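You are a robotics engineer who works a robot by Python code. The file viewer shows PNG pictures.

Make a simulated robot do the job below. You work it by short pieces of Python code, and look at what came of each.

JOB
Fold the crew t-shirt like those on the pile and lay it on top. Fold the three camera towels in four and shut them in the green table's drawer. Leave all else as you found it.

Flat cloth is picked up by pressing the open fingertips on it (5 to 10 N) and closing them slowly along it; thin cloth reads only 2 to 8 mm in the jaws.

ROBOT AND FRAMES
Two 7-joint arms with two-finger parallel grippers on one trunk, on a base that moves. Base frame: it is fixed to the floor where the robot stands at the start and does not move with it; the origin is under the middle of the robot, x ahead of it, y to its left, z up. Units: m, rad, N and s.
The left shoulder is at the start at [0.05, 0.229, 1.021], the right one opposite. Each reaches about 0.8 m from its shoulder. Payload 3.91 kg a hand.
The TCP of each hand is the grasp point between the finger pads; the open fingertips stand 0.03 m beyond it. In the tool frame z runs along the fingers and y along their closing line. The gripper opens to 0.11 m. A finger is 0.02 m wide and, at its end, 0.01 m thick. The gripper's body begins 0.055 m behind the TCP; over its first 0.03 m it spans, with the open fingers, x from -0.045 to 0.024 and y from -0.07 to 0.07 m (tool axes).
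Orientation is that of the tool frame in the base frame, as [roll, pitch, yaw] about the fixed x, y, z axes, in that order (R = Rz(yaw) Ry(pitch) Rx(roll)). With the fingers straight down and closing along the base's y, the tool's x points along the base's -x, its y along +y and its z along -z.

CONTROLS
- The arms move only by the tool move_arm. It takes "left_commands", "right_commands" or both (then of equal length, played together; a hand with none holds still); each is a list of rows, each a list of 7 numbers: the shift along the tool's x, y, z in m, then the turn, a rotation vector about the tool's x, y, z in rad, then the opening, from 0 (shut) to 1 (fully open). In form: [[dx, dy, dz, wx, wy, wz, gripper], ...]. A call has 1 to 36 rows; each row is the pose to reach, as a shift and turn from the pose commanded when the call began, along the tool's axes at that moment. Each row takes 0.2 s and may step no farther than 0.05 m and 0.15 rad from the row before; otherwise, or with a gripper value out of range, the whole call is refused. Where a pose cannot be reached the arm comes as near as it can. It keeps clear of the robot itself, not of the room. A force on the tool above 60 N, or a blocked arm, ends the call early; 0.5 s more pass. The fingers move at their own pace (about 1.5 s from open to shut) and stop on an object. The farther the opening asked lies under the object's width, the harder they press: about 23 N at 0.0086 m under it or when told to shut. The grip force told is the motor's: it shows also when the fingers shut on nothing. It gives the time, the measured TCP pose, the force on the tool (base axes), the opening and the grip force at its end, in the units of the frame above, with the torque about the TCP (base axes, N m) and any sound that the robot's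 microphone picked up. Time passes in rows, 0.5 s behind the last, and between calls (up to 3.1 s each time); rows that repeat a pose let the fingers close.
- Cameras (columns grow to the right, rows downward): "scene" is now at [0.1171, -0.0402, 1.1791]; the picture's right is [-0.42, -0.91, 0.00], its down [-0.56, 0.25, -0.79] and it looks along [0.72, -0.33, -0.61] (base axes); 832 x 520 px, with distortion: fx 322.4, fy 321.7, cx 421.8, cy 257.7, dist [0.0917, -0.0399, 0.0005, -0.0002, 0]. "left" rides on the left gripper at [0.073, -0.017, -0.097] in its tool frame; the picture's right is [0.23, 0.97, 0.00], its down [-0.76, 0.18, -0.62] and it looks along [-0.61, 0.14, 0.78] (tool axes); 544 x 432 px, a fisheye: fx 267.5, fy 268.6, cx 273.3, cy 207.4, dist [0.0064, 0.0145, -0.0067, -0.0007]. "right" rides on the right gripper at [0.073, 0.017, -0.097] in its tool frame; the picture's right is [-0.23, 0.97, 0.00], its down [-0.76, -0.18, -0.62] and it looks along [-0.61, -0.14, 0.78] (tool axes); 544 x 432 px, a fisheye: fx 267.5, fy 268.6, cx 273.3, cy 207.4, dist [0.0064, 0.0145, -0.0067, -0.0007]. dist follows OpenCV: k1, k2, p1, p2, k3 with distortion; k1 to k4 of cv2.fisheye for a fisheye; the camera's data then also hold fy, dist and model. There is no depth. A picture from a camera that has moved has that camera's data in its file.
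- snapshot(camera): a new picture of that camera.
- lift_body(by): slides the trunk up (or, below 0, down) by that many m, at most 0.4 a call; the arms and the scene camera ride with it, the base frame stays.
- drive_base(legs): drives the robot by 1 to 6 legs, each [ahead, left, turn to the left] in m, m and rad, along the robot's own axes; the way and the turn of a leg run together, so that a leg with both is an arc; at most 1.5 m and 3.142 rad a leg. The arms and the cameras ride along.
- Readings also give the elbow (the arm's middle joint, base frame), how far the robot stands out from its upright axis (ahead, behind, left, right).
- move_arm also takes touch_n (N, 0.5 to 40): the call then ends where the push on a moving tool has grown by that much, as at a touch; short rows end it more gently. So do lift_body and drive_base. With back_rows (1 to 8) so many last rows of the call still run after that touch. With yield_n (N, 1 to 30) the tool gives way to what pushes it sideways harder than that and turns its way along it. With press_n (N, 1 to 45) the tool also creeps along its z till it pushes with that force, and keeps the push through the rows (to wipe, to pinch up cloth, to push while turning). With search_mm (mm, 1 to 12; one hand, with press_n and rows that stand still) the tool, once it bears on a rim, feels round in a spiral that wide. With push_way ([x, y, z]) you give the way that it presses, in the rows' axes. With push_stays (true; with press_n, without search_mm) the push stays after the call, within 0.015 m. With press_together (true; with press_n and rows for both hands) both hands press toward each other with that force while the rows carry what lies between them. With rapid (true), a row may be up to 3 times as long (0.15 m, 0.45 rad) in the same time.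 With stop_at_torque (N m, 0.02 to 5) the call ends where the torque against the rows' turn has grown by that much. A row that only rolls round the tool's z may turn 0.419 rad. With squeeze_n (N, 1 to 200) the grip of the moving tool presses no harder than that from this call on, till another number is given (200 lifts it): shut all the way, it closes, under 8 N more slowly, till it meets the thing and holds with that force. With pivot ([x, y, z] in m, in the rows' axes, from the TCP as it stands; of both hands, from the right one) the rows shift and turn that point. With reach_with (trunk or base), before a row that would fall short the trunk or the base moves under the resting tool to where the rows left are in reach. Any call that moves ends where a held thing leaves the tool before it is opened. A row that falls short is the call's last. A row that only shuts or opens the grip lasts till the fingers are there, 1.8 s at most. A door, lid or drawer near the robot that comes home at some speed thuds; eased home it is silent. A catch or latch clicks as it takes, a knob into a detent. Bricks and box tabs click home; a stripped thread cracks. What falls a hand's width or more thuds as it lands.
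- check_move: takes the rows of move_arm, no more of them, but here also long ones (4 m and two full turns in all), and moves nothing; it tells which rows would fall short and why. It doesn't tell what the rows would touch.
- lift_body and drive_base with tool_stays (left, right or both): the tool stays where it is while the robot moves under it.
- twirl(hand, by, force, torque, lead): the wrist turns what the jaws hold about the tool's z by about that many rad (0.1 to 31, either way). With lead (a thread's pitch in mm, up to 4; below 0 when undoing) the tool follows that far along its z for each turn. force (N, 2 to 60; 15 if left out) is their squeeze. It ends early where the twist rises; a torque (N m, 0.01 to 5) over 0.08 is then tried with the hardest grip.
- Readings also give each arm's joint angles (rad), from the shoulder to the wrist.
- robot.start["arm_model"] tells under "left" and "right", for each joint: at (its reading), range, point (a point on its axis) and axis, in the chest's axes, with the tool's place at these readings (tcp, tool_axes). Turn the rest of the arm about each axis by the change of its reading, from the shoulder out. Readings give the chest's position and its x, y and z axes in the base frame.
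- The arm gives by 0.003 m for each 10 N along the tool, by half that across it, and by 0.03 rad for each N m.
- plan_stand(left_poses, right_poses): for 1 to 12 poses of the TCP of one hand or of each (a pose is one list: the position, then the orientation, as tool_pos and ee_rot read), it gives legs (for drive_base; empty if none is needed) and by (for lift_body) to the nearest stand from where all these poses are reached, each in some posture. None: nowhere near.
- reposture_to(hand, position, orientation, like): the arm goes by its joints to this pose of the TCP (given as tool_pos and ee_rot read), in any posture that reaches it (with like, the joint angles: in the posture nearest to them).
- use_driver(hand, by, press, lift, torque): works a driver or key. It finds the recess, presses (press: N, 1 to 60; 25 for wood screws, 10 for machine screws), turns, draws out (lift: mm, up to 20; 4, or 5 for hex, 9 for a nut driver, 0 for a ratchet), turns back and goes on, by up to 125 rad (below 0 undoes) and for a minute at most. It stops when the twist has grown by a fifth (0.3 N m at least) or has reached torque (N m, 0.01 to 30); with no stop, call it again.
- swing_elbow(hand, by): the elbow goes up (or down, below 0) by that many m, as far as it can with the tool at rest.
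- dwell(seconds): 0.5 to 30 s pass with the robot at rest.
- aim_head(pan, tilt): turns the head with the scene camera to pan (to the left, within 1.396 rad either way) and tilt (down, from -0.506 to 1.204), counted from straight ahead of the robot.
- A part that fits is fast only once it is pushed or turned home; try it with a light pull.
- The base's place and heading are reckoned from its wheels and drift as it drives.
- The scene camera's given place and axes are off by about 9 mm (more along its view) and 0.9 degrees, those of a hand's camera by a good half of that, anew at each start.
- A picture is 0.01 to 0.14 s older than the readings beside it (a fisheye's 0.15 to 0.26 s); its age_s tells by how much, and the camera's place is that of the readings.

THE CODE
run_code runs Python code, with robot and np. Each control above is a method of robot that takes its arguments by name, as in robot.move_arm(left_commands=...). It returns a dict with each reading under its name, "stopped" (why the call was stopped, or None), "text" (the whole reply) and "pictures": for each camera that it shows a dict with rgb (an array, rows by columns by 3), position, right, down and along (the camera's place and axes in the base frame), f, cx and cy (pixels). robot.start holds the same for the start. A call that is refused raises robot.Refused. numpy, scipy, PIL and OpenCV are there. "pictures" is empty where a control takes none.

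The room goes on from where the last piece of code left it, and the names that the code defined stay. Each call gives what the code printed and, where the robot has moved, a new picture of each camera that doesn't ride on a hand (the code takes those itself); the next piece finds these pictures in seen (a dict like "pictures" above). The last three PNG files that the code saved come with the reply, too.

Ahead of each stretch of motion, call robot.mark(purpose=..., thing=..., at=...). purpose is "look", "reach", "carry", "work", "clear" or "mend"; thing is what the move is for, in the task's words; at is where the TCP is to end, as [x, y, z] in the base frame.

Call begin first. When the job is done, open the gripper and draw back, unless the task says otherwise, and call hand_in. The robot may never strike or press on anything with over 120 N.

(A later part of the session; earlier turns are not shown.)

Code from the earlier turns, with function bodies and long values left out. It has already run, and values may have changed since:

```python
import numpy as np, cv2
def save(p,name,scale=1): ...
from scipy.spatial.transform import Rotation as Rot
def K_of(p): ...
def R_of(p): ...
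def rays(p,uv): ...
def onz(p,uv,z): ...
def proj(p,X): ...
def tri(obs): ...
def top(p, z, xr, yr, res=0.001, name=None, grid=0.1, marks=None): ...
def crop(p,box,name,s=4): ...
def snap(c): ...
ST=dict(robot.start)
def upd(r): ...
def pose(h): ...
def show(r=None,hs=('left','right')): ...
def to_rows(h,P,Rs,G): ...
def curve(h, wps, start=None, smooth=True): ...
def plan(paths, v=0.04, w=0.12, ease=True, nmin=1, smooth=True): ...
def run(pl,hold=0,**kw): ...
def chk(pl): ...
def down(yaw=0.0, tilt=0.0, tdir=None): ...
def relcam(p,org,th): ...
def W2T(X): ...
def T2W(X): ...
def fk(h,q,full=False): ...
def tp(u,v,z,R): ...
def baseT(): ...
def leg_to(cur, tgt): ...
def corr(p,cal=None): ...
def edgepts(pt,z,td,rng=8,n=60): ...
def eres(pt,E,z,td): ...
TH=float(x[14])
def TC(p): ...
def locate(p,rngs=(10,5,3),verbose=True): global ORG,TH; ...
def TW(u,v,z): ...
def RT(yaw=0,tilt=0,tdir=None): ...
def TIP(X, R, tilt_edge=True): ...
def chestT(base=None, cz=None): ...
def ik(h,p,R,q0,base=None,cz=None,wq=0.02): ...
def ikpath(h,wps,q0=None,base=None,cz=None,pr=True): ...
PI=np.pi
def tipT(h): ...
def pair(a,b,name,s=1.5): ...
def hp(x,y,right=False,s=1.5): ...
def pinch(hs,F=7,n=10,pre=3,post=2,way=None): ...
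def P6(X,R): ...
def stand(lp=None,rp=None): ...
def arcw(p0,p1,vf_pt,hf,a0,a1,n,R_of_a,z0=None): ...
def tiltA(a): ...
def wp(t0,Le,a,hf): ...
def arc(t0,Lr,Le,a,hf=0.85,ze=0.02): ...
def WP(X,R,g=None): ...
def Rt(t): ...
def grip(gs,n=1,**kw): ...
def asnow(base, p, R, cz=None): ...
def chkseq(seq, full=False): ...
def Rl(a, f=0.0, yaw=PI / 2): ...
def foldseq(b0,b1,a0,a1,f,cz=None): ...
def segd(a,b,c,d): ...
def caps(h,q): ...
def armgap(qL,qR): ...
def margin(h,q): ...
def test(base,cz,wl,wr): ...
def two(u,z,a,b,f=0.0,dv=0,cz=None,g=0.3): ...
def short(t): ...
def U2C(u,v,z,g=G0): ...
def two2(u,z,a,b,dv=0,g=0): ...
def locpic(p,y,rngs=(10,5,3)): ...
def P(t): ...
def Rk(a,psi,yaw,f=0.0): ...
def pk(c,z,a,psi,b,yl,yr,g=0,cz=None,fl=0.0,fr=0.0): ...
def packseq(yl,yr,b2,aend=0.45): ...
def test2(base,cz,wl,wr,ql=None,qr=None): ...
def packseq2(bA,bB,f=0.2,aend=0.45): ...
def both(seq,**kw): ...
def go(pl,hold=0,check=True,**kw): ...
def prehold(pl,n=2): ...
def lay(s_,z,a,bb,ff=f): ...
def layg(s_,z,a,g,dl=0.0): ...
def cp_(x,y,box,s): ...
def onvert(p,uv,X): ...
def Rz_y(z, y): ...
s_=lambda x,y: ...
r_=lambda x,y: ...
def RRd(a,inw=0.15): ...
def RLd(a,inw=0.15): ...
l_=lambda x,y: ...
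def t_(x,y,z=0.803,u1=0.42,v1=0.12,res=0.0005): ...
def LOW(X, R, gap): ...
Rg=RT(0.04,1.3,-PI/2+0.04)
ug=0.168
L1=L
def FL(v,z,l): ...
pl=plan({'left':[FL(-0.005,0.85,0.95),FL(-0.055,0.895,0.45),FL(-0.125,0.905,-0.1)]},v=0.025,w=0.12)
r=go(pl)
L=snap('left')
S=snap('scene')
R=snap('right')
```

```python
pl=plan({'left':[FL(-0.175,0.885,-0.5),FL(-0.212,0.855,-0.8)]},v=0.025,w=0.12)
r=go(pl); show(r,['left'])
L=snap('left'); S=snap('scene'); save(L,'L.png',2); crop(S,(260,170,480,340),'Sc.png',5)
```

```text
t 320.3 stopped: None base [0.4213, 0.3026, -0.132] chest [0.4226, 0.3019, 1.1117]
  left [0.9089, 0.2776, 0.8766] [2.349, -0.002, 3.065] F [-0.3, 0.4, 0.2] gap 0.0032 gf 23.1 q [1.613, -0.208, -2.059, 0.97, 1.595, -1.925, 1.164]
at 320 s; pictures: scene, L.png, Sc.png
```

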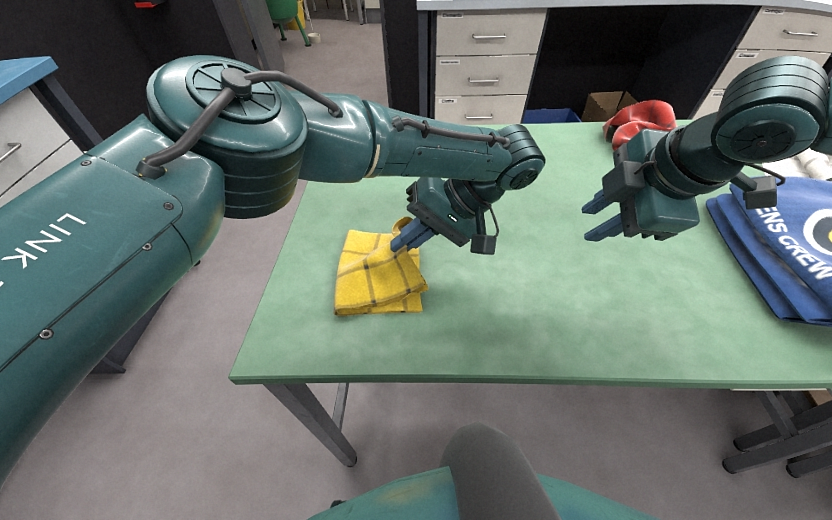

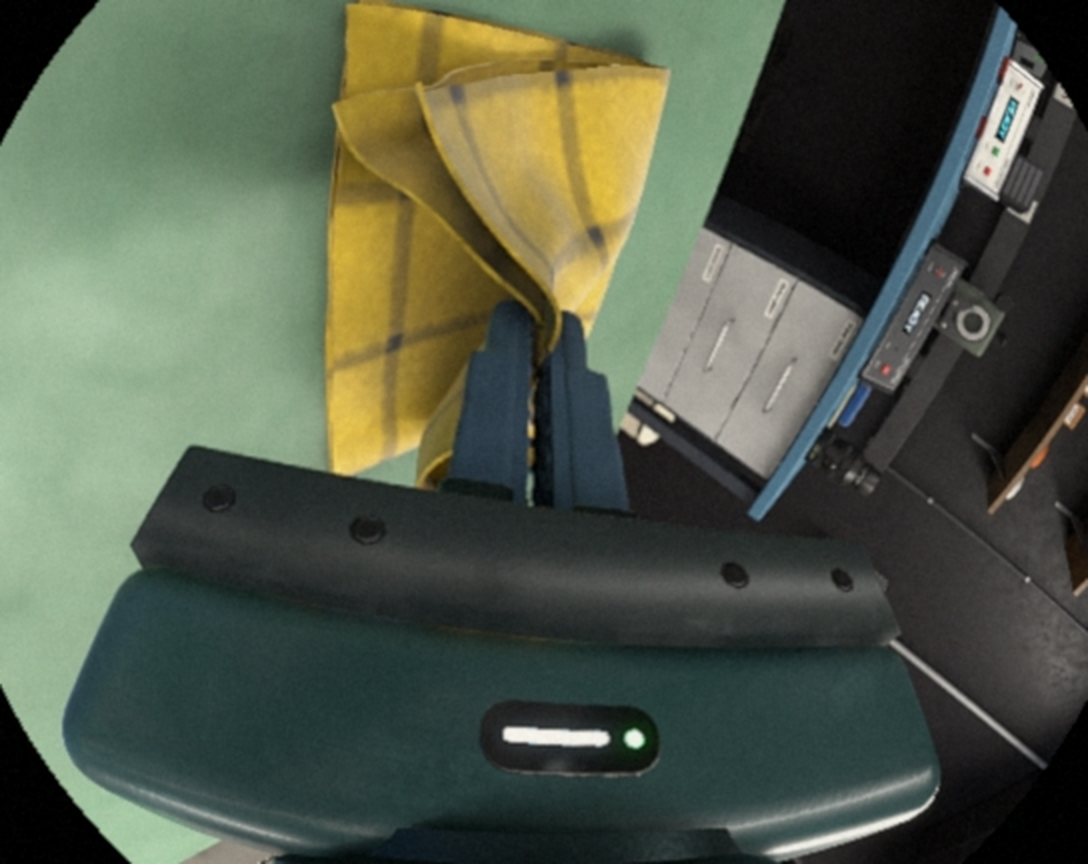

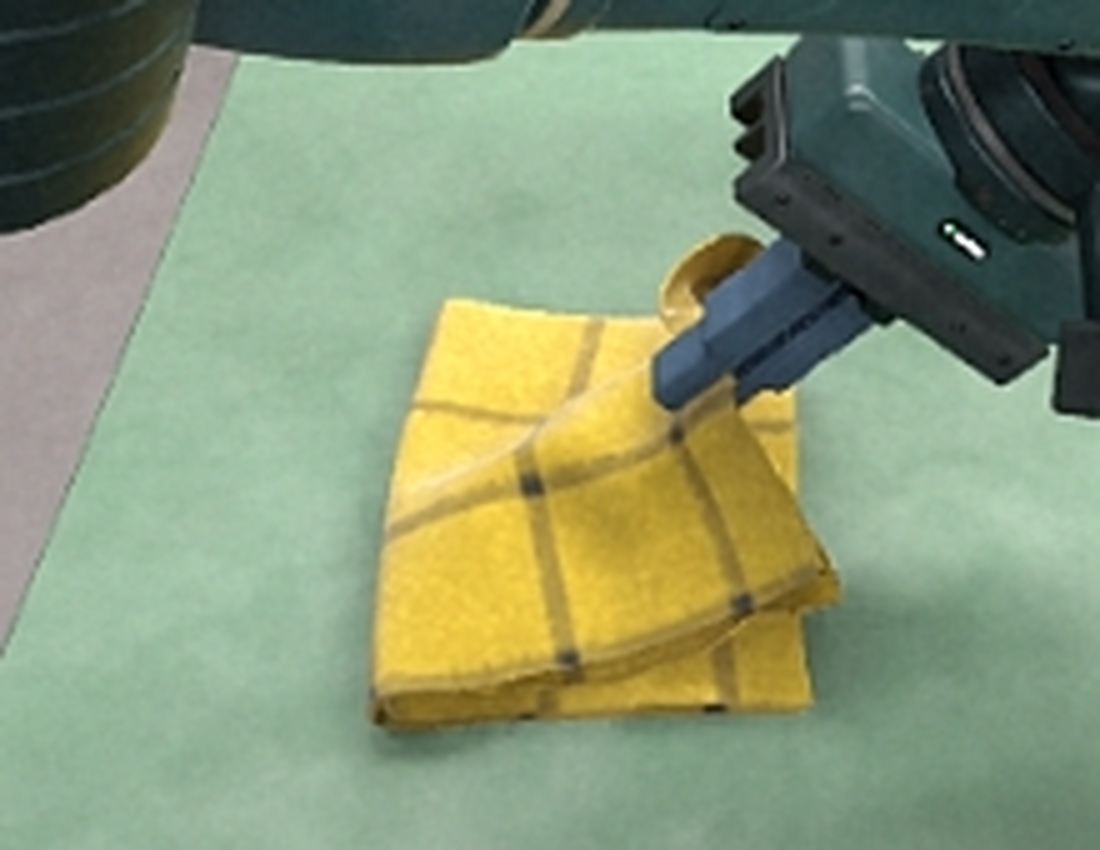

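```python
pl=plan({'left':[FL(-0.226,0.835,-0.85),FL(-0.231,0.820,-0.85)]},v=0.012,w=0.12)
r=go(pl); show(r,['left'])
L=snap('left'); S=snap('scene'); save(L,'L.png',2); crop(S,(290,180,480,340),'Sc.png',6)
```

```text
t 321.9 stopped: None base [0.4213, 0.3026, -0.132] chest [0.4227, 0.3018, 1.1115]
  left [0.9077, 0.258, 0.8392] [2.288, 0.0, 3.057] F [0.0, 0.4, 0.2] gap 0.0032 gf 22.9 q [1.48, -0.351, -2.124, 0.723, 1.529, -1.929, 1.082]
at 322 s; pictures: scene, L.png, Sc.png
```

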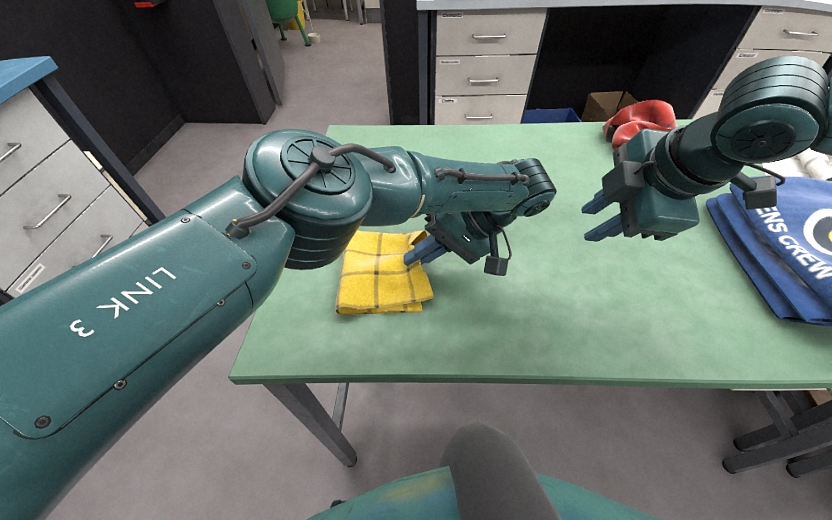

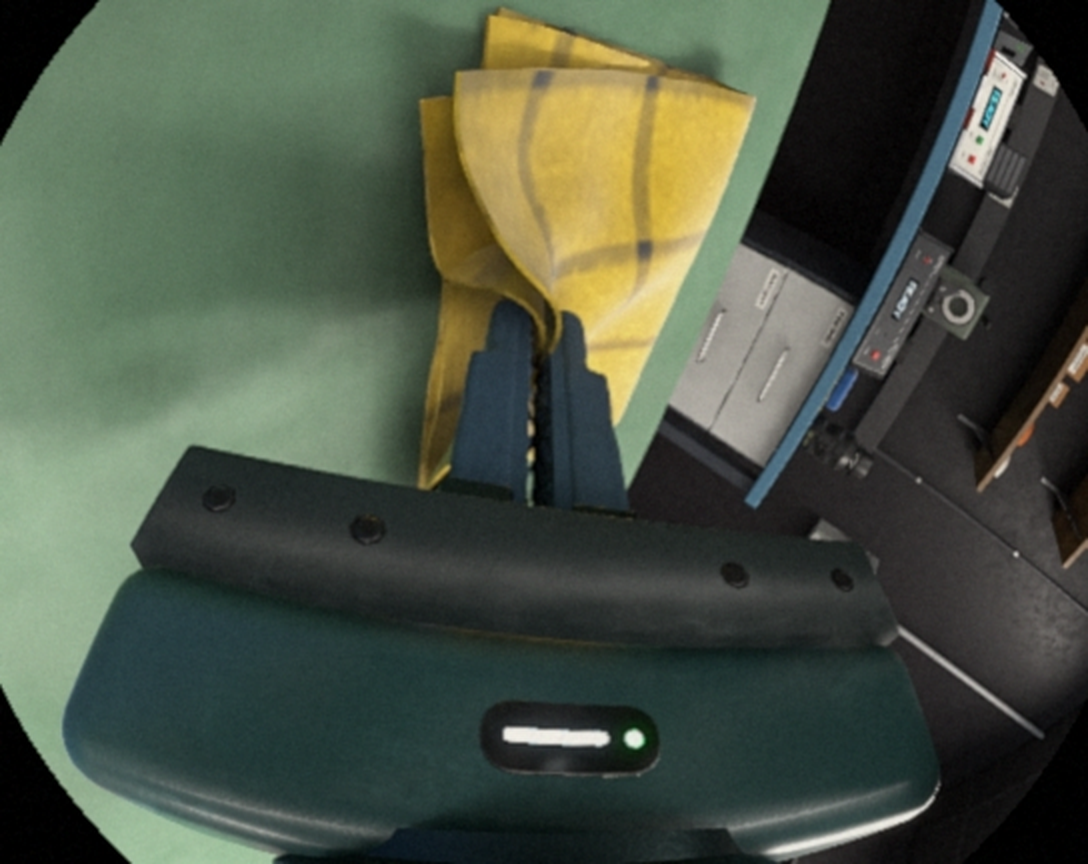

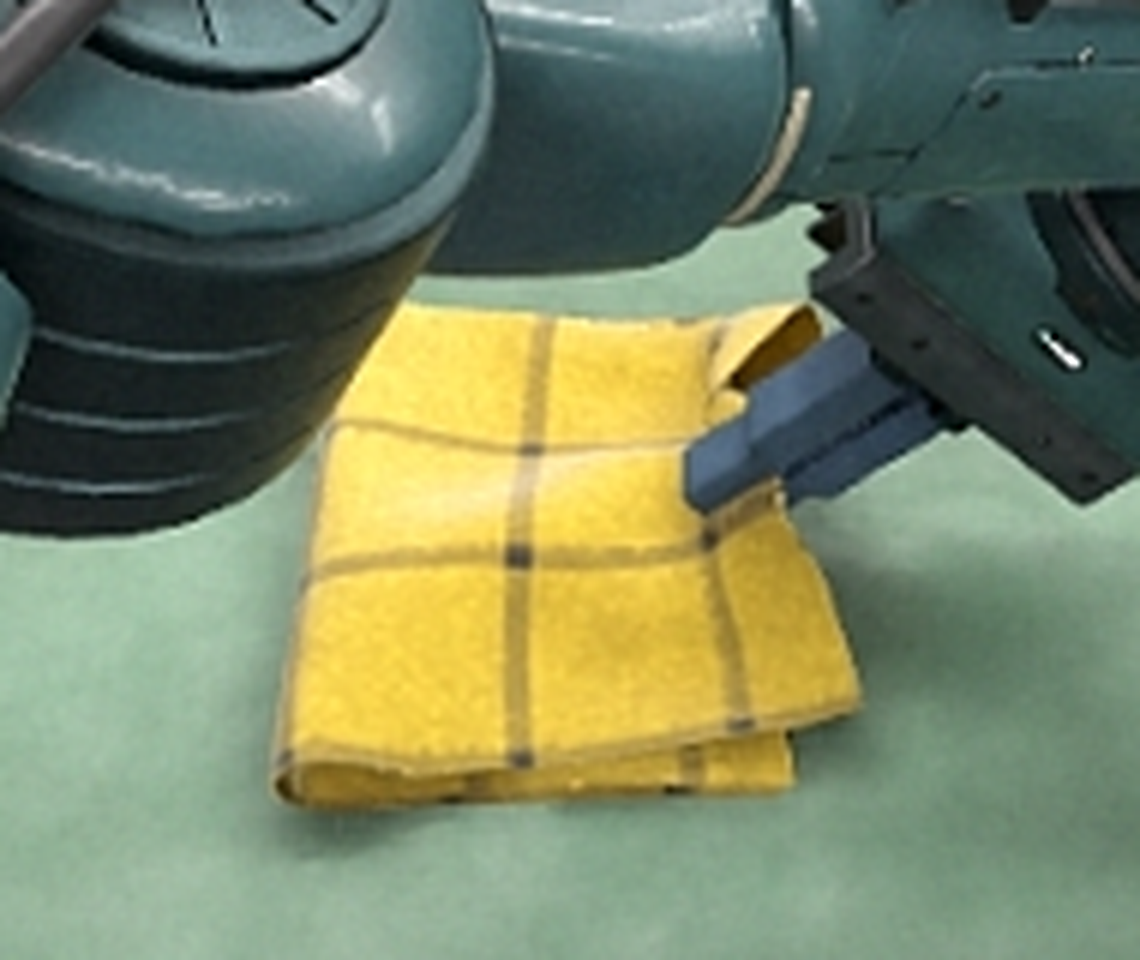

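```python
def FG(v,z,l,g,u=0.183): return WP([u,v,z],RT(0.05,l,-PI/2+0.05),g)
pl0=plan({'left':[FG(-0.227,0.821,-0.82,0.13,0.182)]},v=0.01,nmin=2,ease=False)
robot.mark(purpose='clear',thing='yellow camera towel',at=[float(a) for a in FG(-0.15,0.98,0.0,0.3)[0]])
r=go(pl0)
pl=plan({'left':[FG(-0.248,0.819,-0.70,0.14),FG(-0.272,0.822,-0.55,0.14),FG(-0.275,0.87,-0.35,0.14),FG(-0.10,0.98,0.2,0.14,0.20)]},v=0.03,w=0.12)
r=go(pl); show(r,['left'])
S=snap('scene'); L=snap('left'); top(TC(S),0.805,(0.02,0.34),(-0.34,-0.02),0.0004,'T.png',0.05); save(L,'L.png',2)
```

```text
t 325.7 stopped: None base [0.4213, 0.3026, -0.132] chest [0.4225, 0.3018, 1.1108]
  left [0.9425, 0.4142, 1.0089] [-2.943, -0.003, 3.063] F [0.0, 0.0, 0.0] gap 0.0143 gf 0.0 q [1.765, 0.752, -1.581, 1.583, 1.841, -1.536, 0.899]
at 326 s; pictures: scene, T.png, L.png
```

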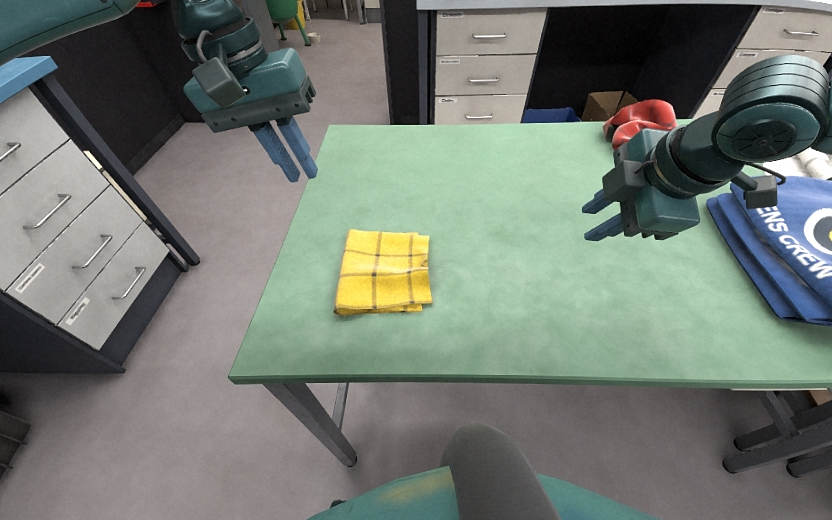

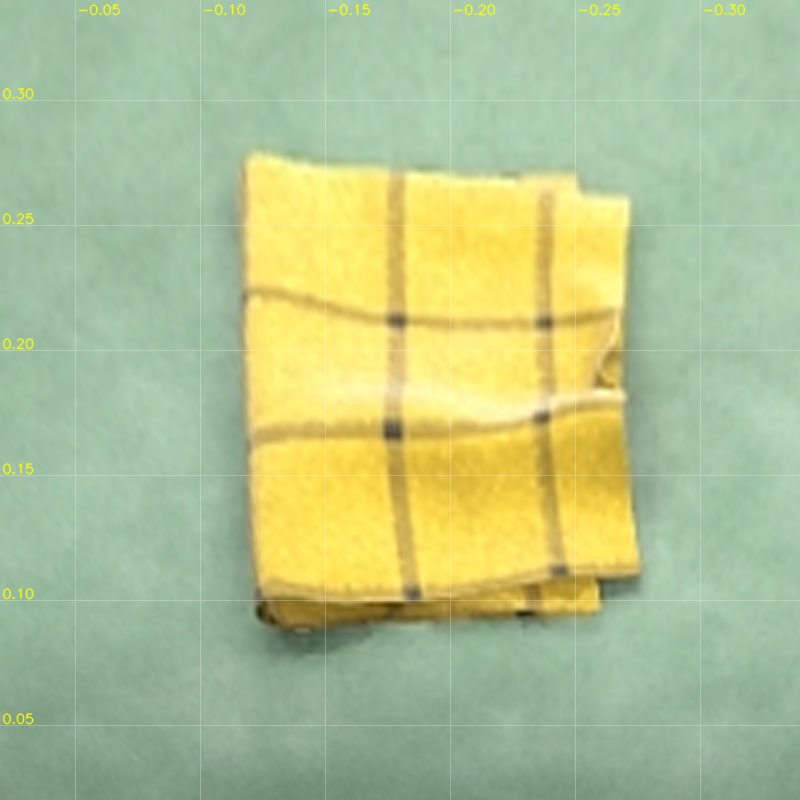

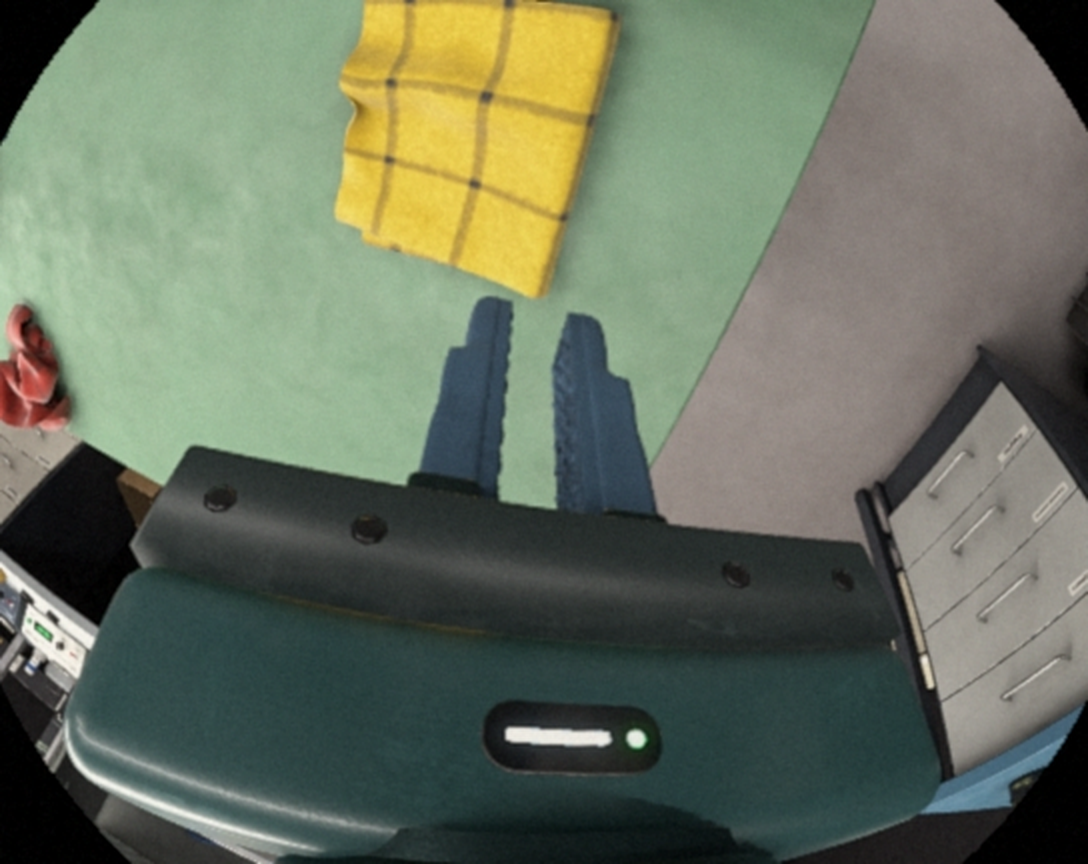

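```python
for k,v in ST.items():
    if k not in ('text','arm_model'): print(k,':',str(v)[:150])
for name,X in {'white':[0.47,-1.0,0.804],'red':[0.50,-0.76,0.804]}.items():
  for b in [(-0.26,-0.48,0),(-0.26,-0.48,0.4),(-0.26,-0.46,0.7),(-0.25,-0.75,0),(-0.25,-0.72,0.4)]:
    out=[]
    for l in (0.3,0.5,0.7,1.0):
        sh=np.array(b[:2])+Rot.from_euler('z',b[2]).apply([0.05,-0.229,0])[:2]; hd=np.arctan2(X[1]-sh[1],X[0]-sh[0])
        Rt=RT(hd+PI/2,l,hd)
        best=min(ik('right',TIP(X,Rt),Rt,ST['right_joint angles'],b,cz)[1] for cz in (0.96,1.05))
        out.append(round(best,3))
    print(name,b,out)
```

```text
stopped : None
t : 325.7
left_tool_pos : [0.9425, 0.4142, 1.0089]
left_ee_rot : [-2.943, -0.003, 3.063]
left_contact_force : [0.0, 0.0, 0.0]
left_moment : [-0.01, 0.0, 0.0]
left_finger_gap : 0.0143
left_gripper_force : 0.0
left_joint angles : [1.765, 0.752, -1.581, 1.583, 1.841, -1.536, 0.899]
left_elbow : [0.7619, 0.6861, 1.1572]
right_tool_pos : [0.8581, 0.012, 0.9372]
right_ee_rot : [-2.745, 0.157, -1.702]
right_contact_force : [0.1, -0.1, 0.0]
right_moment : [0.03, 0.03, 0.01]
right_finger_gap : 0.0312
right_gripper_force : 0.0
right_joint angles : [2.021, 1.025, -2.112, 2.063, 1.424, -0.997, -0.468]
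right_elbow : [0.5691, -0.2071, 1.1781]
trunk travel left (down, up) : [-0.331, 0.172]
robot x, y, heading : [0.4213, 0.3026, -0.132]
stands out : [0.55, 0.3, 0.49, 0.56]
chest position : [0.4225, 0.3018, 1.1108]
chest axes : [[0.9912, -0.1325, 0.0], [0.1325, 0.9912, 0.0], [0.0, 0.0, 1.0]]
head pan, tilt : [0.002, 0.852]
pictures : {'scene': {'position': array([ 0.1171, -0.0402,  1.1791]), 'right': array([-0.4157, -0.9095,  0.    ]), 'down': array([-0.5577,  0.2549, -0.7899]), 'a
left joints allow a turn about the tool's z of : [3.84, -2.094]
cut short : leg 1
right joints allow a turn about the tool's z of : [3.491, -2.443]
stopped in row 13 (right hand) : the force on the tool changed by as much as was asked; the commanded pose now lies on the row's line, as far along as the tool got
left_mean force : [0.34, 0.14, 0.08]
right_mean force : [0.15, -0.15, 0.09]
right hand out of reach, approached as far as the arm can : row 2 (row 2: joint 2 at its end (1 is at the shoulder); short by 0.0 m and 0.0 rad)
stopped in row 7 (left hand) : the force on the tool changed by as much as was asked; the commanded pose now lies on the row's line, as far along as the tool got
stopped in row 9 (left hand) : the force on the tool changed by as much as was asked; the commanded pose now lies on the row's line, as far along as the tool got
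stopped in row 5 (right hand) : the force on the tool changed by as much as was asked; the commanded pose now lies on the row's line, as far along as the tool got
stopped in row 7 (right hand) : the force on the tool changed by as much as was asked; the commanded pose now lies on the row's line, as far along as the tool got
stopped in row 11 (left hand) : the force on the tool changed by as much as was asked; the commanded pose now lies on the row's line, as far along as the tool got
stopped in row 5 (left hand) : the force on the tool changed by as much as was asked; the commanded pose now lies on the row's line, as far along as the tool got
white (-0.26, -0.48, 0) [0.051, 0.019, 0.0, 0.0]
white (-0.26, -0.48, 0.4) [0.003, 0.0, 0.0, 0.0]
white (-0.26, -0.46, 0.7) [0.0, 0.0, 0.0, 0.0]
white (-0.25, -0.75, 0) [0.0, 0.0, 0.0, 0.0]
white (-0.25, -0.72, 0.4) [0.0, 0.0, 0.0, 0.0]
red (-0.26, -0.48, 0) [0.035, 0.0, 0.0, 0.0]
red (-0.26, -0.48, 0.4) [0.0, 0.0, 0.0, 0.0]
red (-0.26, -0.46, 0.7) [0.0, 0.0, 0.0, 0.0]
red (-0.25, -0.75, 0) [0.05, 0.017, 0.0, 0.0]
red (-0.25, -0.72, 0.4) [0.0, 0.0, 0.0, 0.0]
at 326 s; pictures: none, as the robot has not moved
```

```python
Rs_=RT(-PI/2,0.0)
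pl=plan({'left':[WP([0.185,-0.17,0.87],RT(-PI/2+0.2,0.03),0.5),WP([0.182,-0.187,0.818],Rs_,0.52)]},v=0.035,w=0.14)
robot.mark(purpose='reach',thing='yellow camera towel',at=[float(a) for a in TIP([0.182,-0.187,0.81],Rs_)])
r=go(pl)
r=go(plan({'left':[WP([0.182,-0.187,0.800],Rs_)]},v=0.004,ease=False),touch_n=2.0); print(tipT('left')); show(r,['left'])
L=snap('left'); S=snap('scene'); save(L,'L.png',2); crop(S,(290,180,480,340),'Sc.png',6)
```

```text
STOPPED stopped in row 5 (left hand): the force on the tool changed by as much as was asked; the commanded pose now lies on the row's line, as far along as the tool got
[ 0.18122607 -0.18733369  0.8014001 ]
t 331.2 stopped: stopped in row 5 (left hand): the force on the tool changed by as much as was asked; the commanded pose now lies on the row's line, as far along as the tool got base [0.4213, 0.3026, -0.132] chest [0.4225, 0.3017, 1.1132]
  left [0.9125, 0.3239, 0.8314] [3.14, 0.002, 1.44] F [0.1, 0.1, 1.0] gap 0.0555 gf 0.0 q [1.47, 0.442, -1.721, 1.548, 1.48, -1.374, -0.447]
at 331 s; pictures: scene, L.png, Sc.png
```

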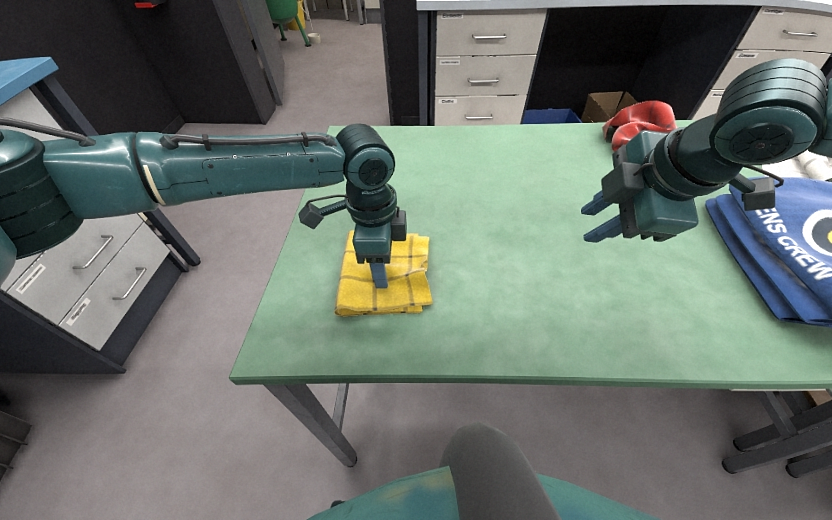

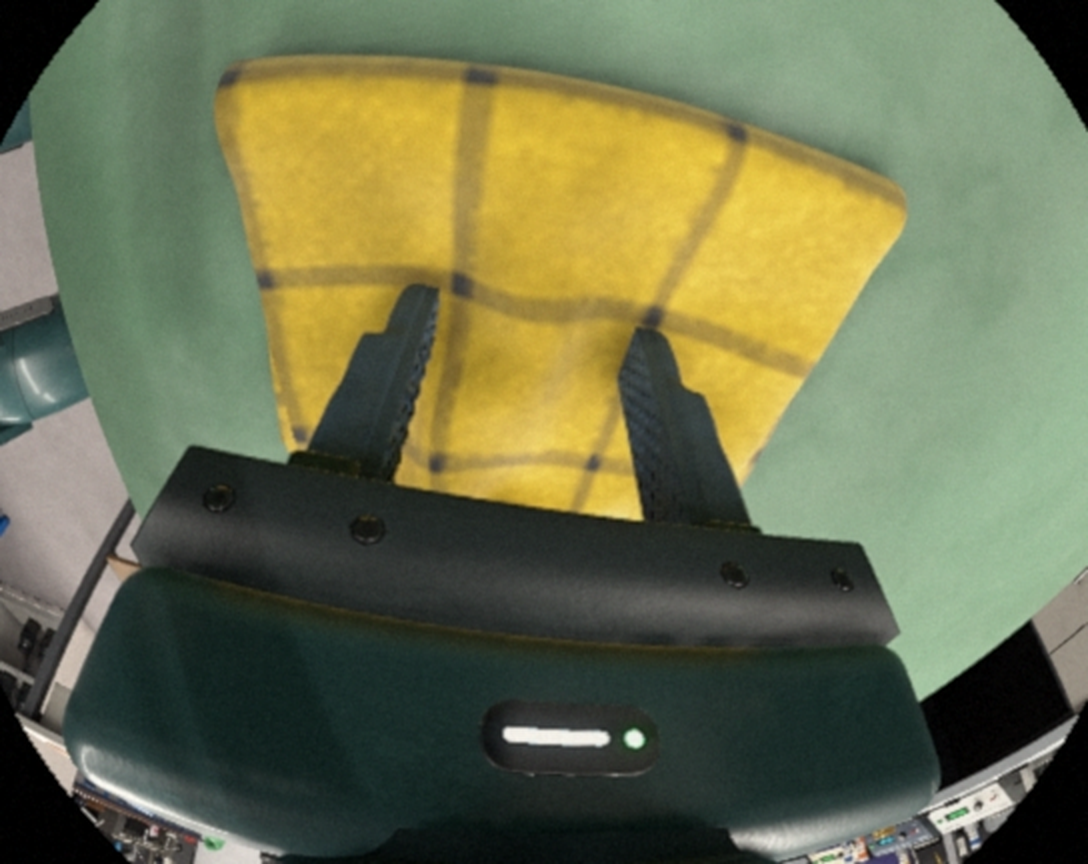

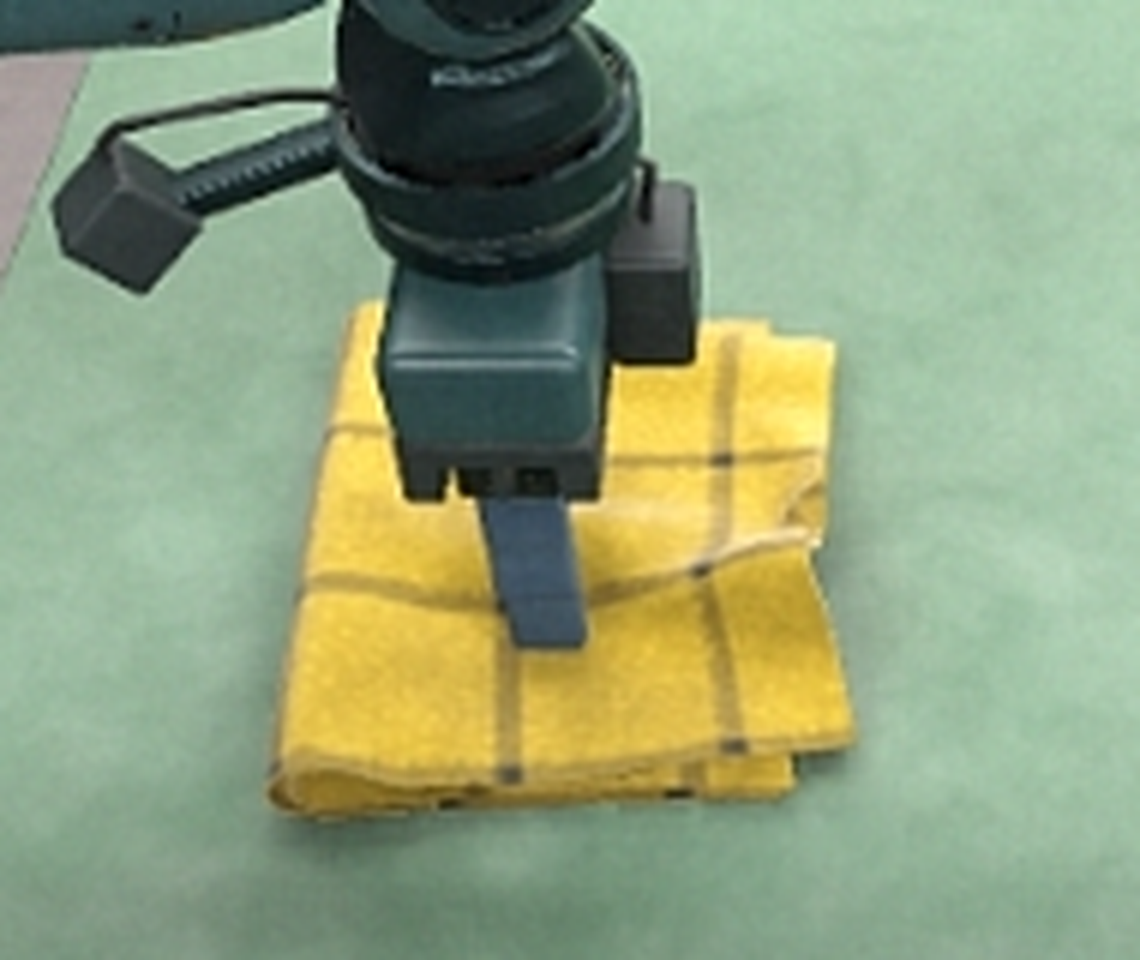

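```python
t0=tipT('left')
pl=plan({'left':[WP(t0+[0,0.002,0],Rs_,0.6),WP(t0+[0,0.03,0],Rs_,0.68),WP(t0+[0,0.158,0],Rs_,0.68)]},v=0.014)
robot.mark(purpose='work',thing='yellow camera towel: slide to the edge',at=[float(a) for a in pl['left'][0][-1]])
r=go(pl,press_n=2.5); print(tipT('left')); show(r,['left'])
L=snap('left'); S=snap('scene'); save(L,'L.png',2); crop(S,(190,180,380,340),'Sc.png',6)
```

```text
[ 0.18148509 -0.02987133  0.8009006 ]
t 334.2 stopped: None base [0.4213, 0.3026, -0.132] chest [0.4224, 0.3016, 1.1132]
  left [0.9334, 0.48, 0.8309] [-3.136, 0.003, 1.44] F [-0.2, -0.9, 2.5] gap 0.075 gf 0.1 q [1.45, 0.84, -1.693, 1.648, 1.478, -1.367, -0.749]
at 334 s; pictures: scene, L.png, Sc.png
```

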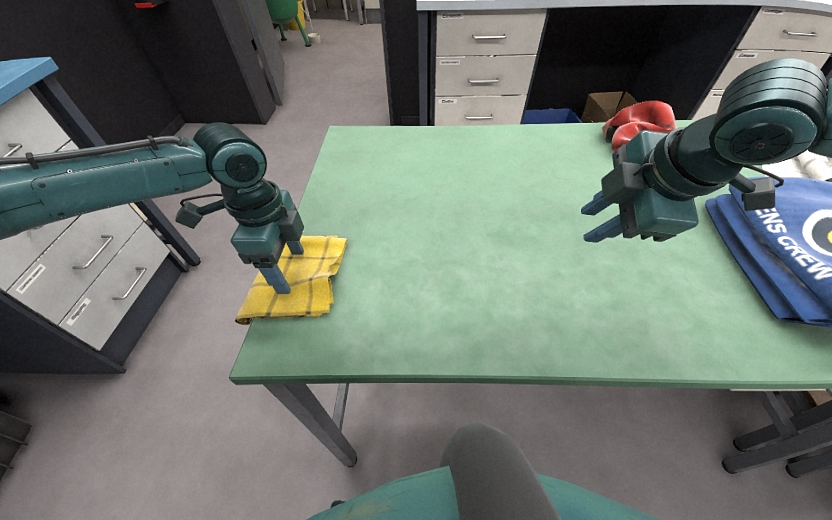

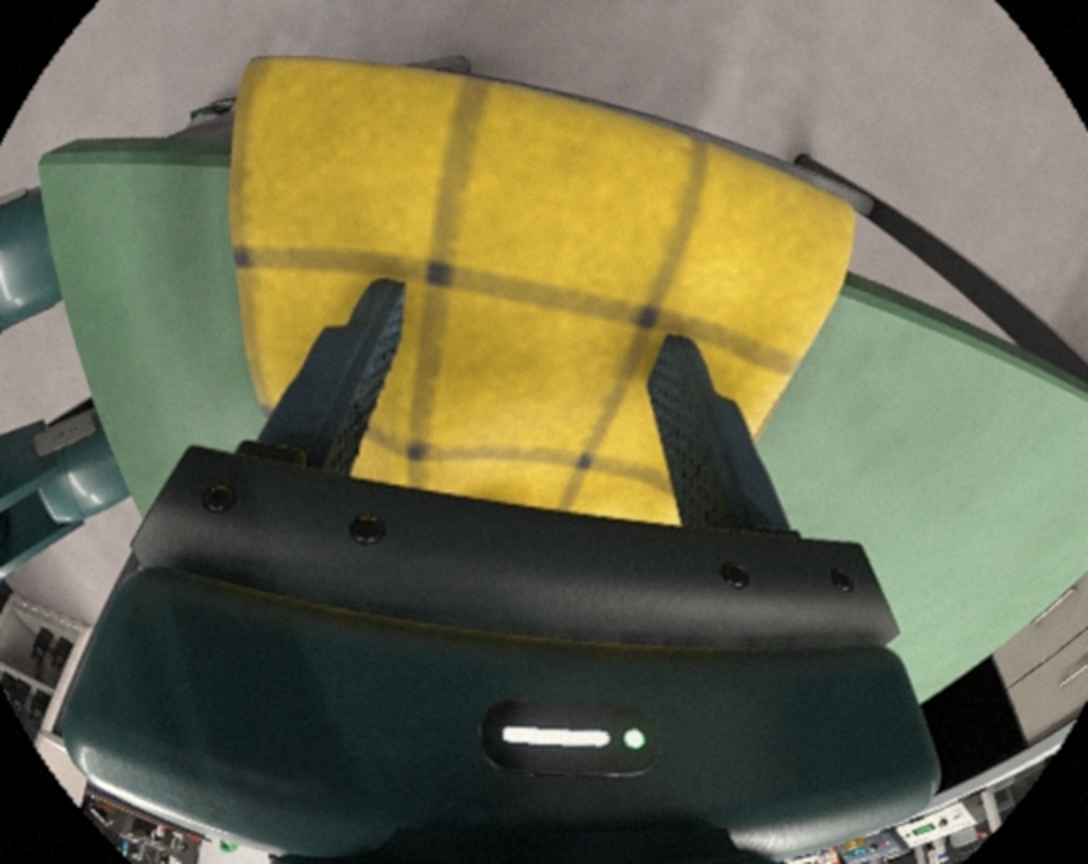

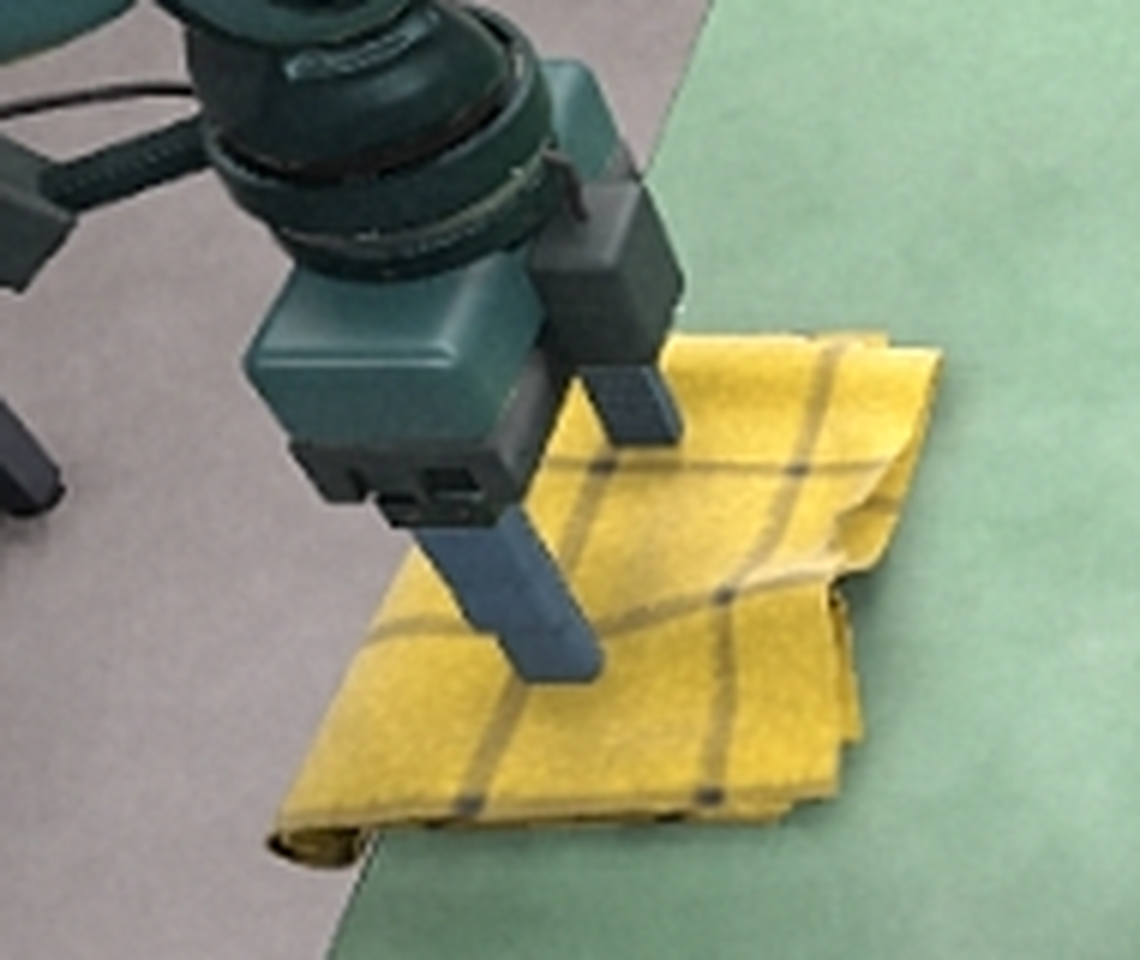

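```python
Rg=RT(0.0,1.3,-PI/2); ug=0.182
pl=plan({'left':[WP([0.181,-0.025,0.83],Rs_,0.66),WP([0.18,0.04,0.85],RT(-0.7,0.55,-PI/2),0.6),LOW([ug,0.075,0.77],RT(-0.1,1.2,-PI/2),0.062),LOW([ug,0.052,0.755],Rg,0.064)]},v=0.03,w=0.14)
robot.mark(purpose='reach',thing='folded yellow camera towel',at=[float(a) for a in TIP([ug,0.012,0.797],Rg)])
r=go(pl); show(r,['left'])
L=snap('left'); S=snap('scene'); save(L,'L.png',2); top(TC(S),0.805,(0.02,0.34),(-0.2,0.12),0.0004,'T.png',0.05)
```

```text
t 338.3 stopped: None base [0.4212, 0.3026, -0.132] chest [0.4225, 0.3018, 1.1134]
  left [0.9464, 0.5816, 0.7934] [-1.843, 0.0, 3.013] F [0.2, 0.3, 0.2] gap 0.063 gf 0.0 q [0.878, 0.836, -1.192, 0.649, 2.642, -1.658, -0.497]
at 338 s; pictures: scene, L.png, T.png
```

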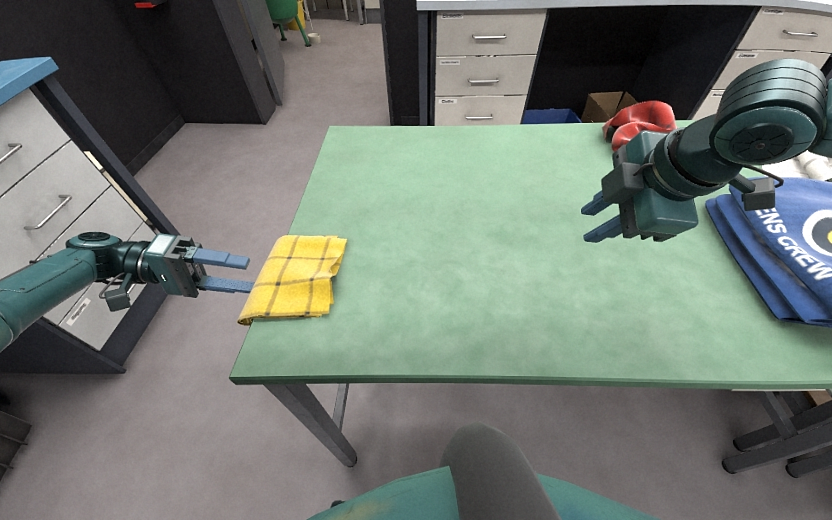

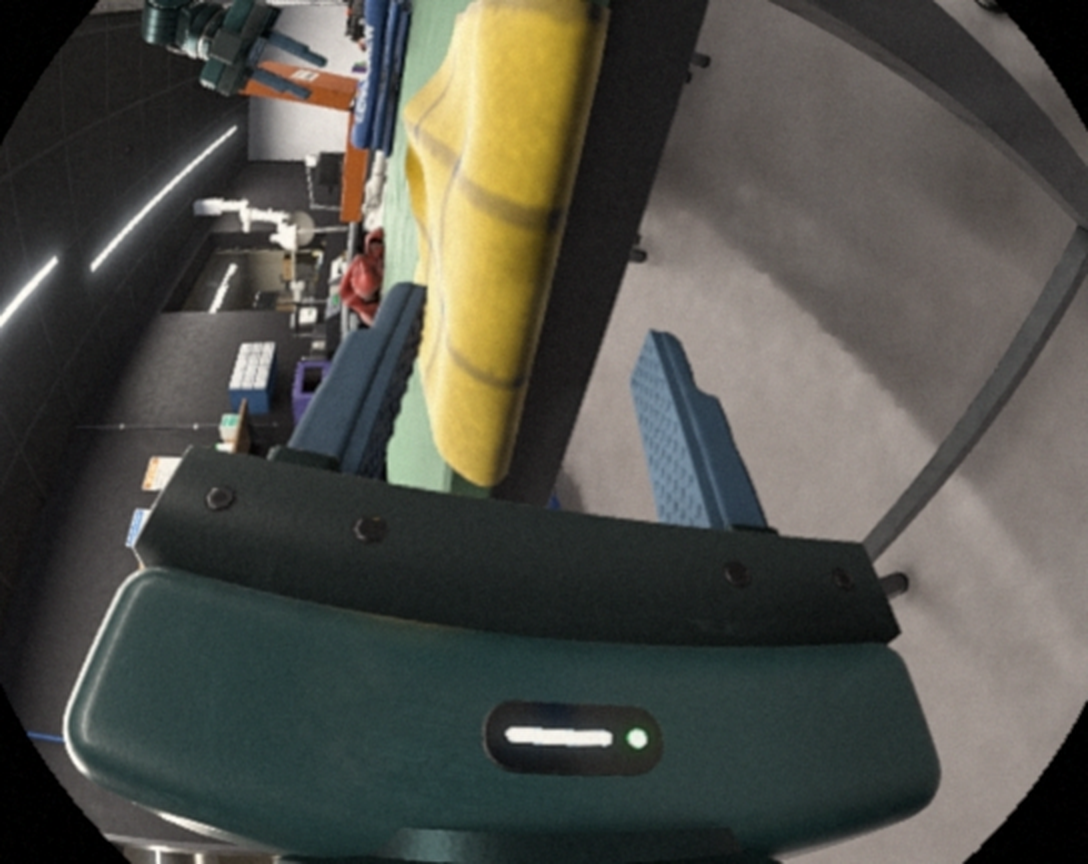

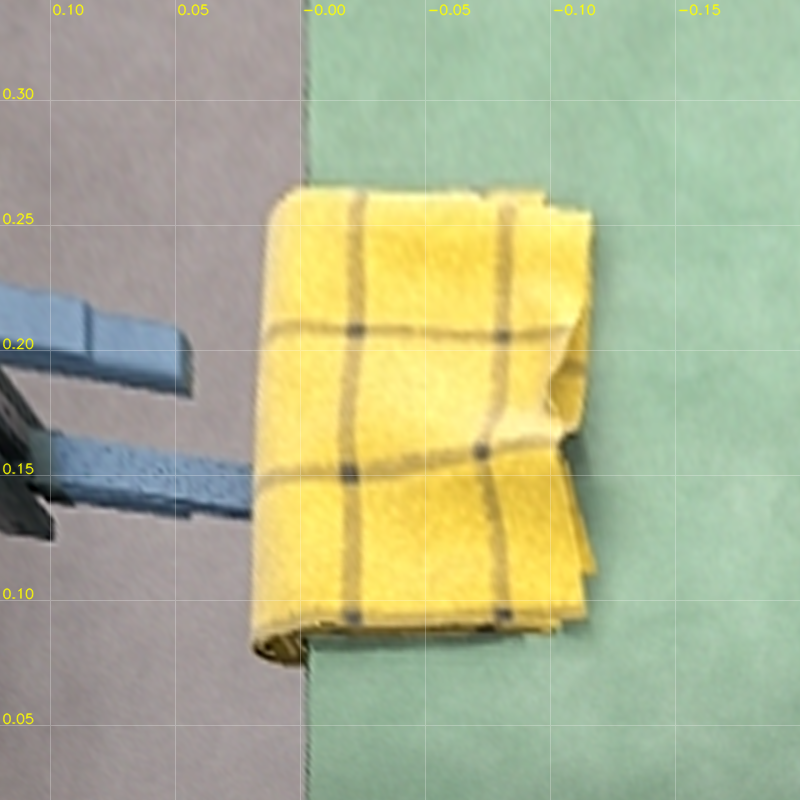

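```python
ug=0.176
pl=plan({'left':[LOW([ug,0.014,0.762],Rg,0.062),LOW([ug,0.013,0.78],Rg,0.05),LOW([ug,0.013,0.794],Rg,0.032),LOW([ug,0.012,0.798],Rg,0.016),LOW([ug,0.012,0.801],Rg,0.0)]},v=0.008,ease=False)
r=go(pl,hold=2); show(r,['left'])
L1=snap('left')
if r['left_finger_gap']>0.0045:
    pl=plan({'left':[WP([ug,0.0,0.85],RT(0,1.0,-PI/2),0),WP([ug,-0.04,0.92],RT(0,0.5,-PI/2),0),WP([ug-0.02,-0.07,1.0],RT(0,0.05,-PI/2),0)]},v=0.03,w=0.13)
    robot.mark(purpose='carry',thing='folded yellow camera towel',at=[float(a) for a in pl['left'][0][-1]])
    r=go(pl); show(r,['left'])
L=snap('left'); S=snap('scene'); pair(L1,L,'P.png'); crop(S,(190,120,380,320),'Sc.png',5)
```

```text
t 340.5 stopped: None base [0.4213, 0.3026, -0.132] chest [0.4226, 0.3017, 1.1142]
  left [0.937, 0.551, 0.8091] [-1.847, 0.0, 3.012] F [0.1, 0.2, 0.2] gap 0.005 gf 23.3 q [0.745, 0.895, -0.963, 0.922, 2.519, -1.534, -0.354]
t 343.5 stopped: None base [0.4213, 0.3026, -0.132] chest [0.4226, 0.3018, 1.1124]
  left [0.9025, 0.4449, 1.0295] [-3.091, 0.0, 3.011] F [0.2, 0.2, -0.3] gap 0.0045 gf 23.5 q [1.609, 0.803, -1.279, 1.754, 1.688, -1.838, 0.977]
at 344 s; pictures: scene, P.png, Sc.png
```

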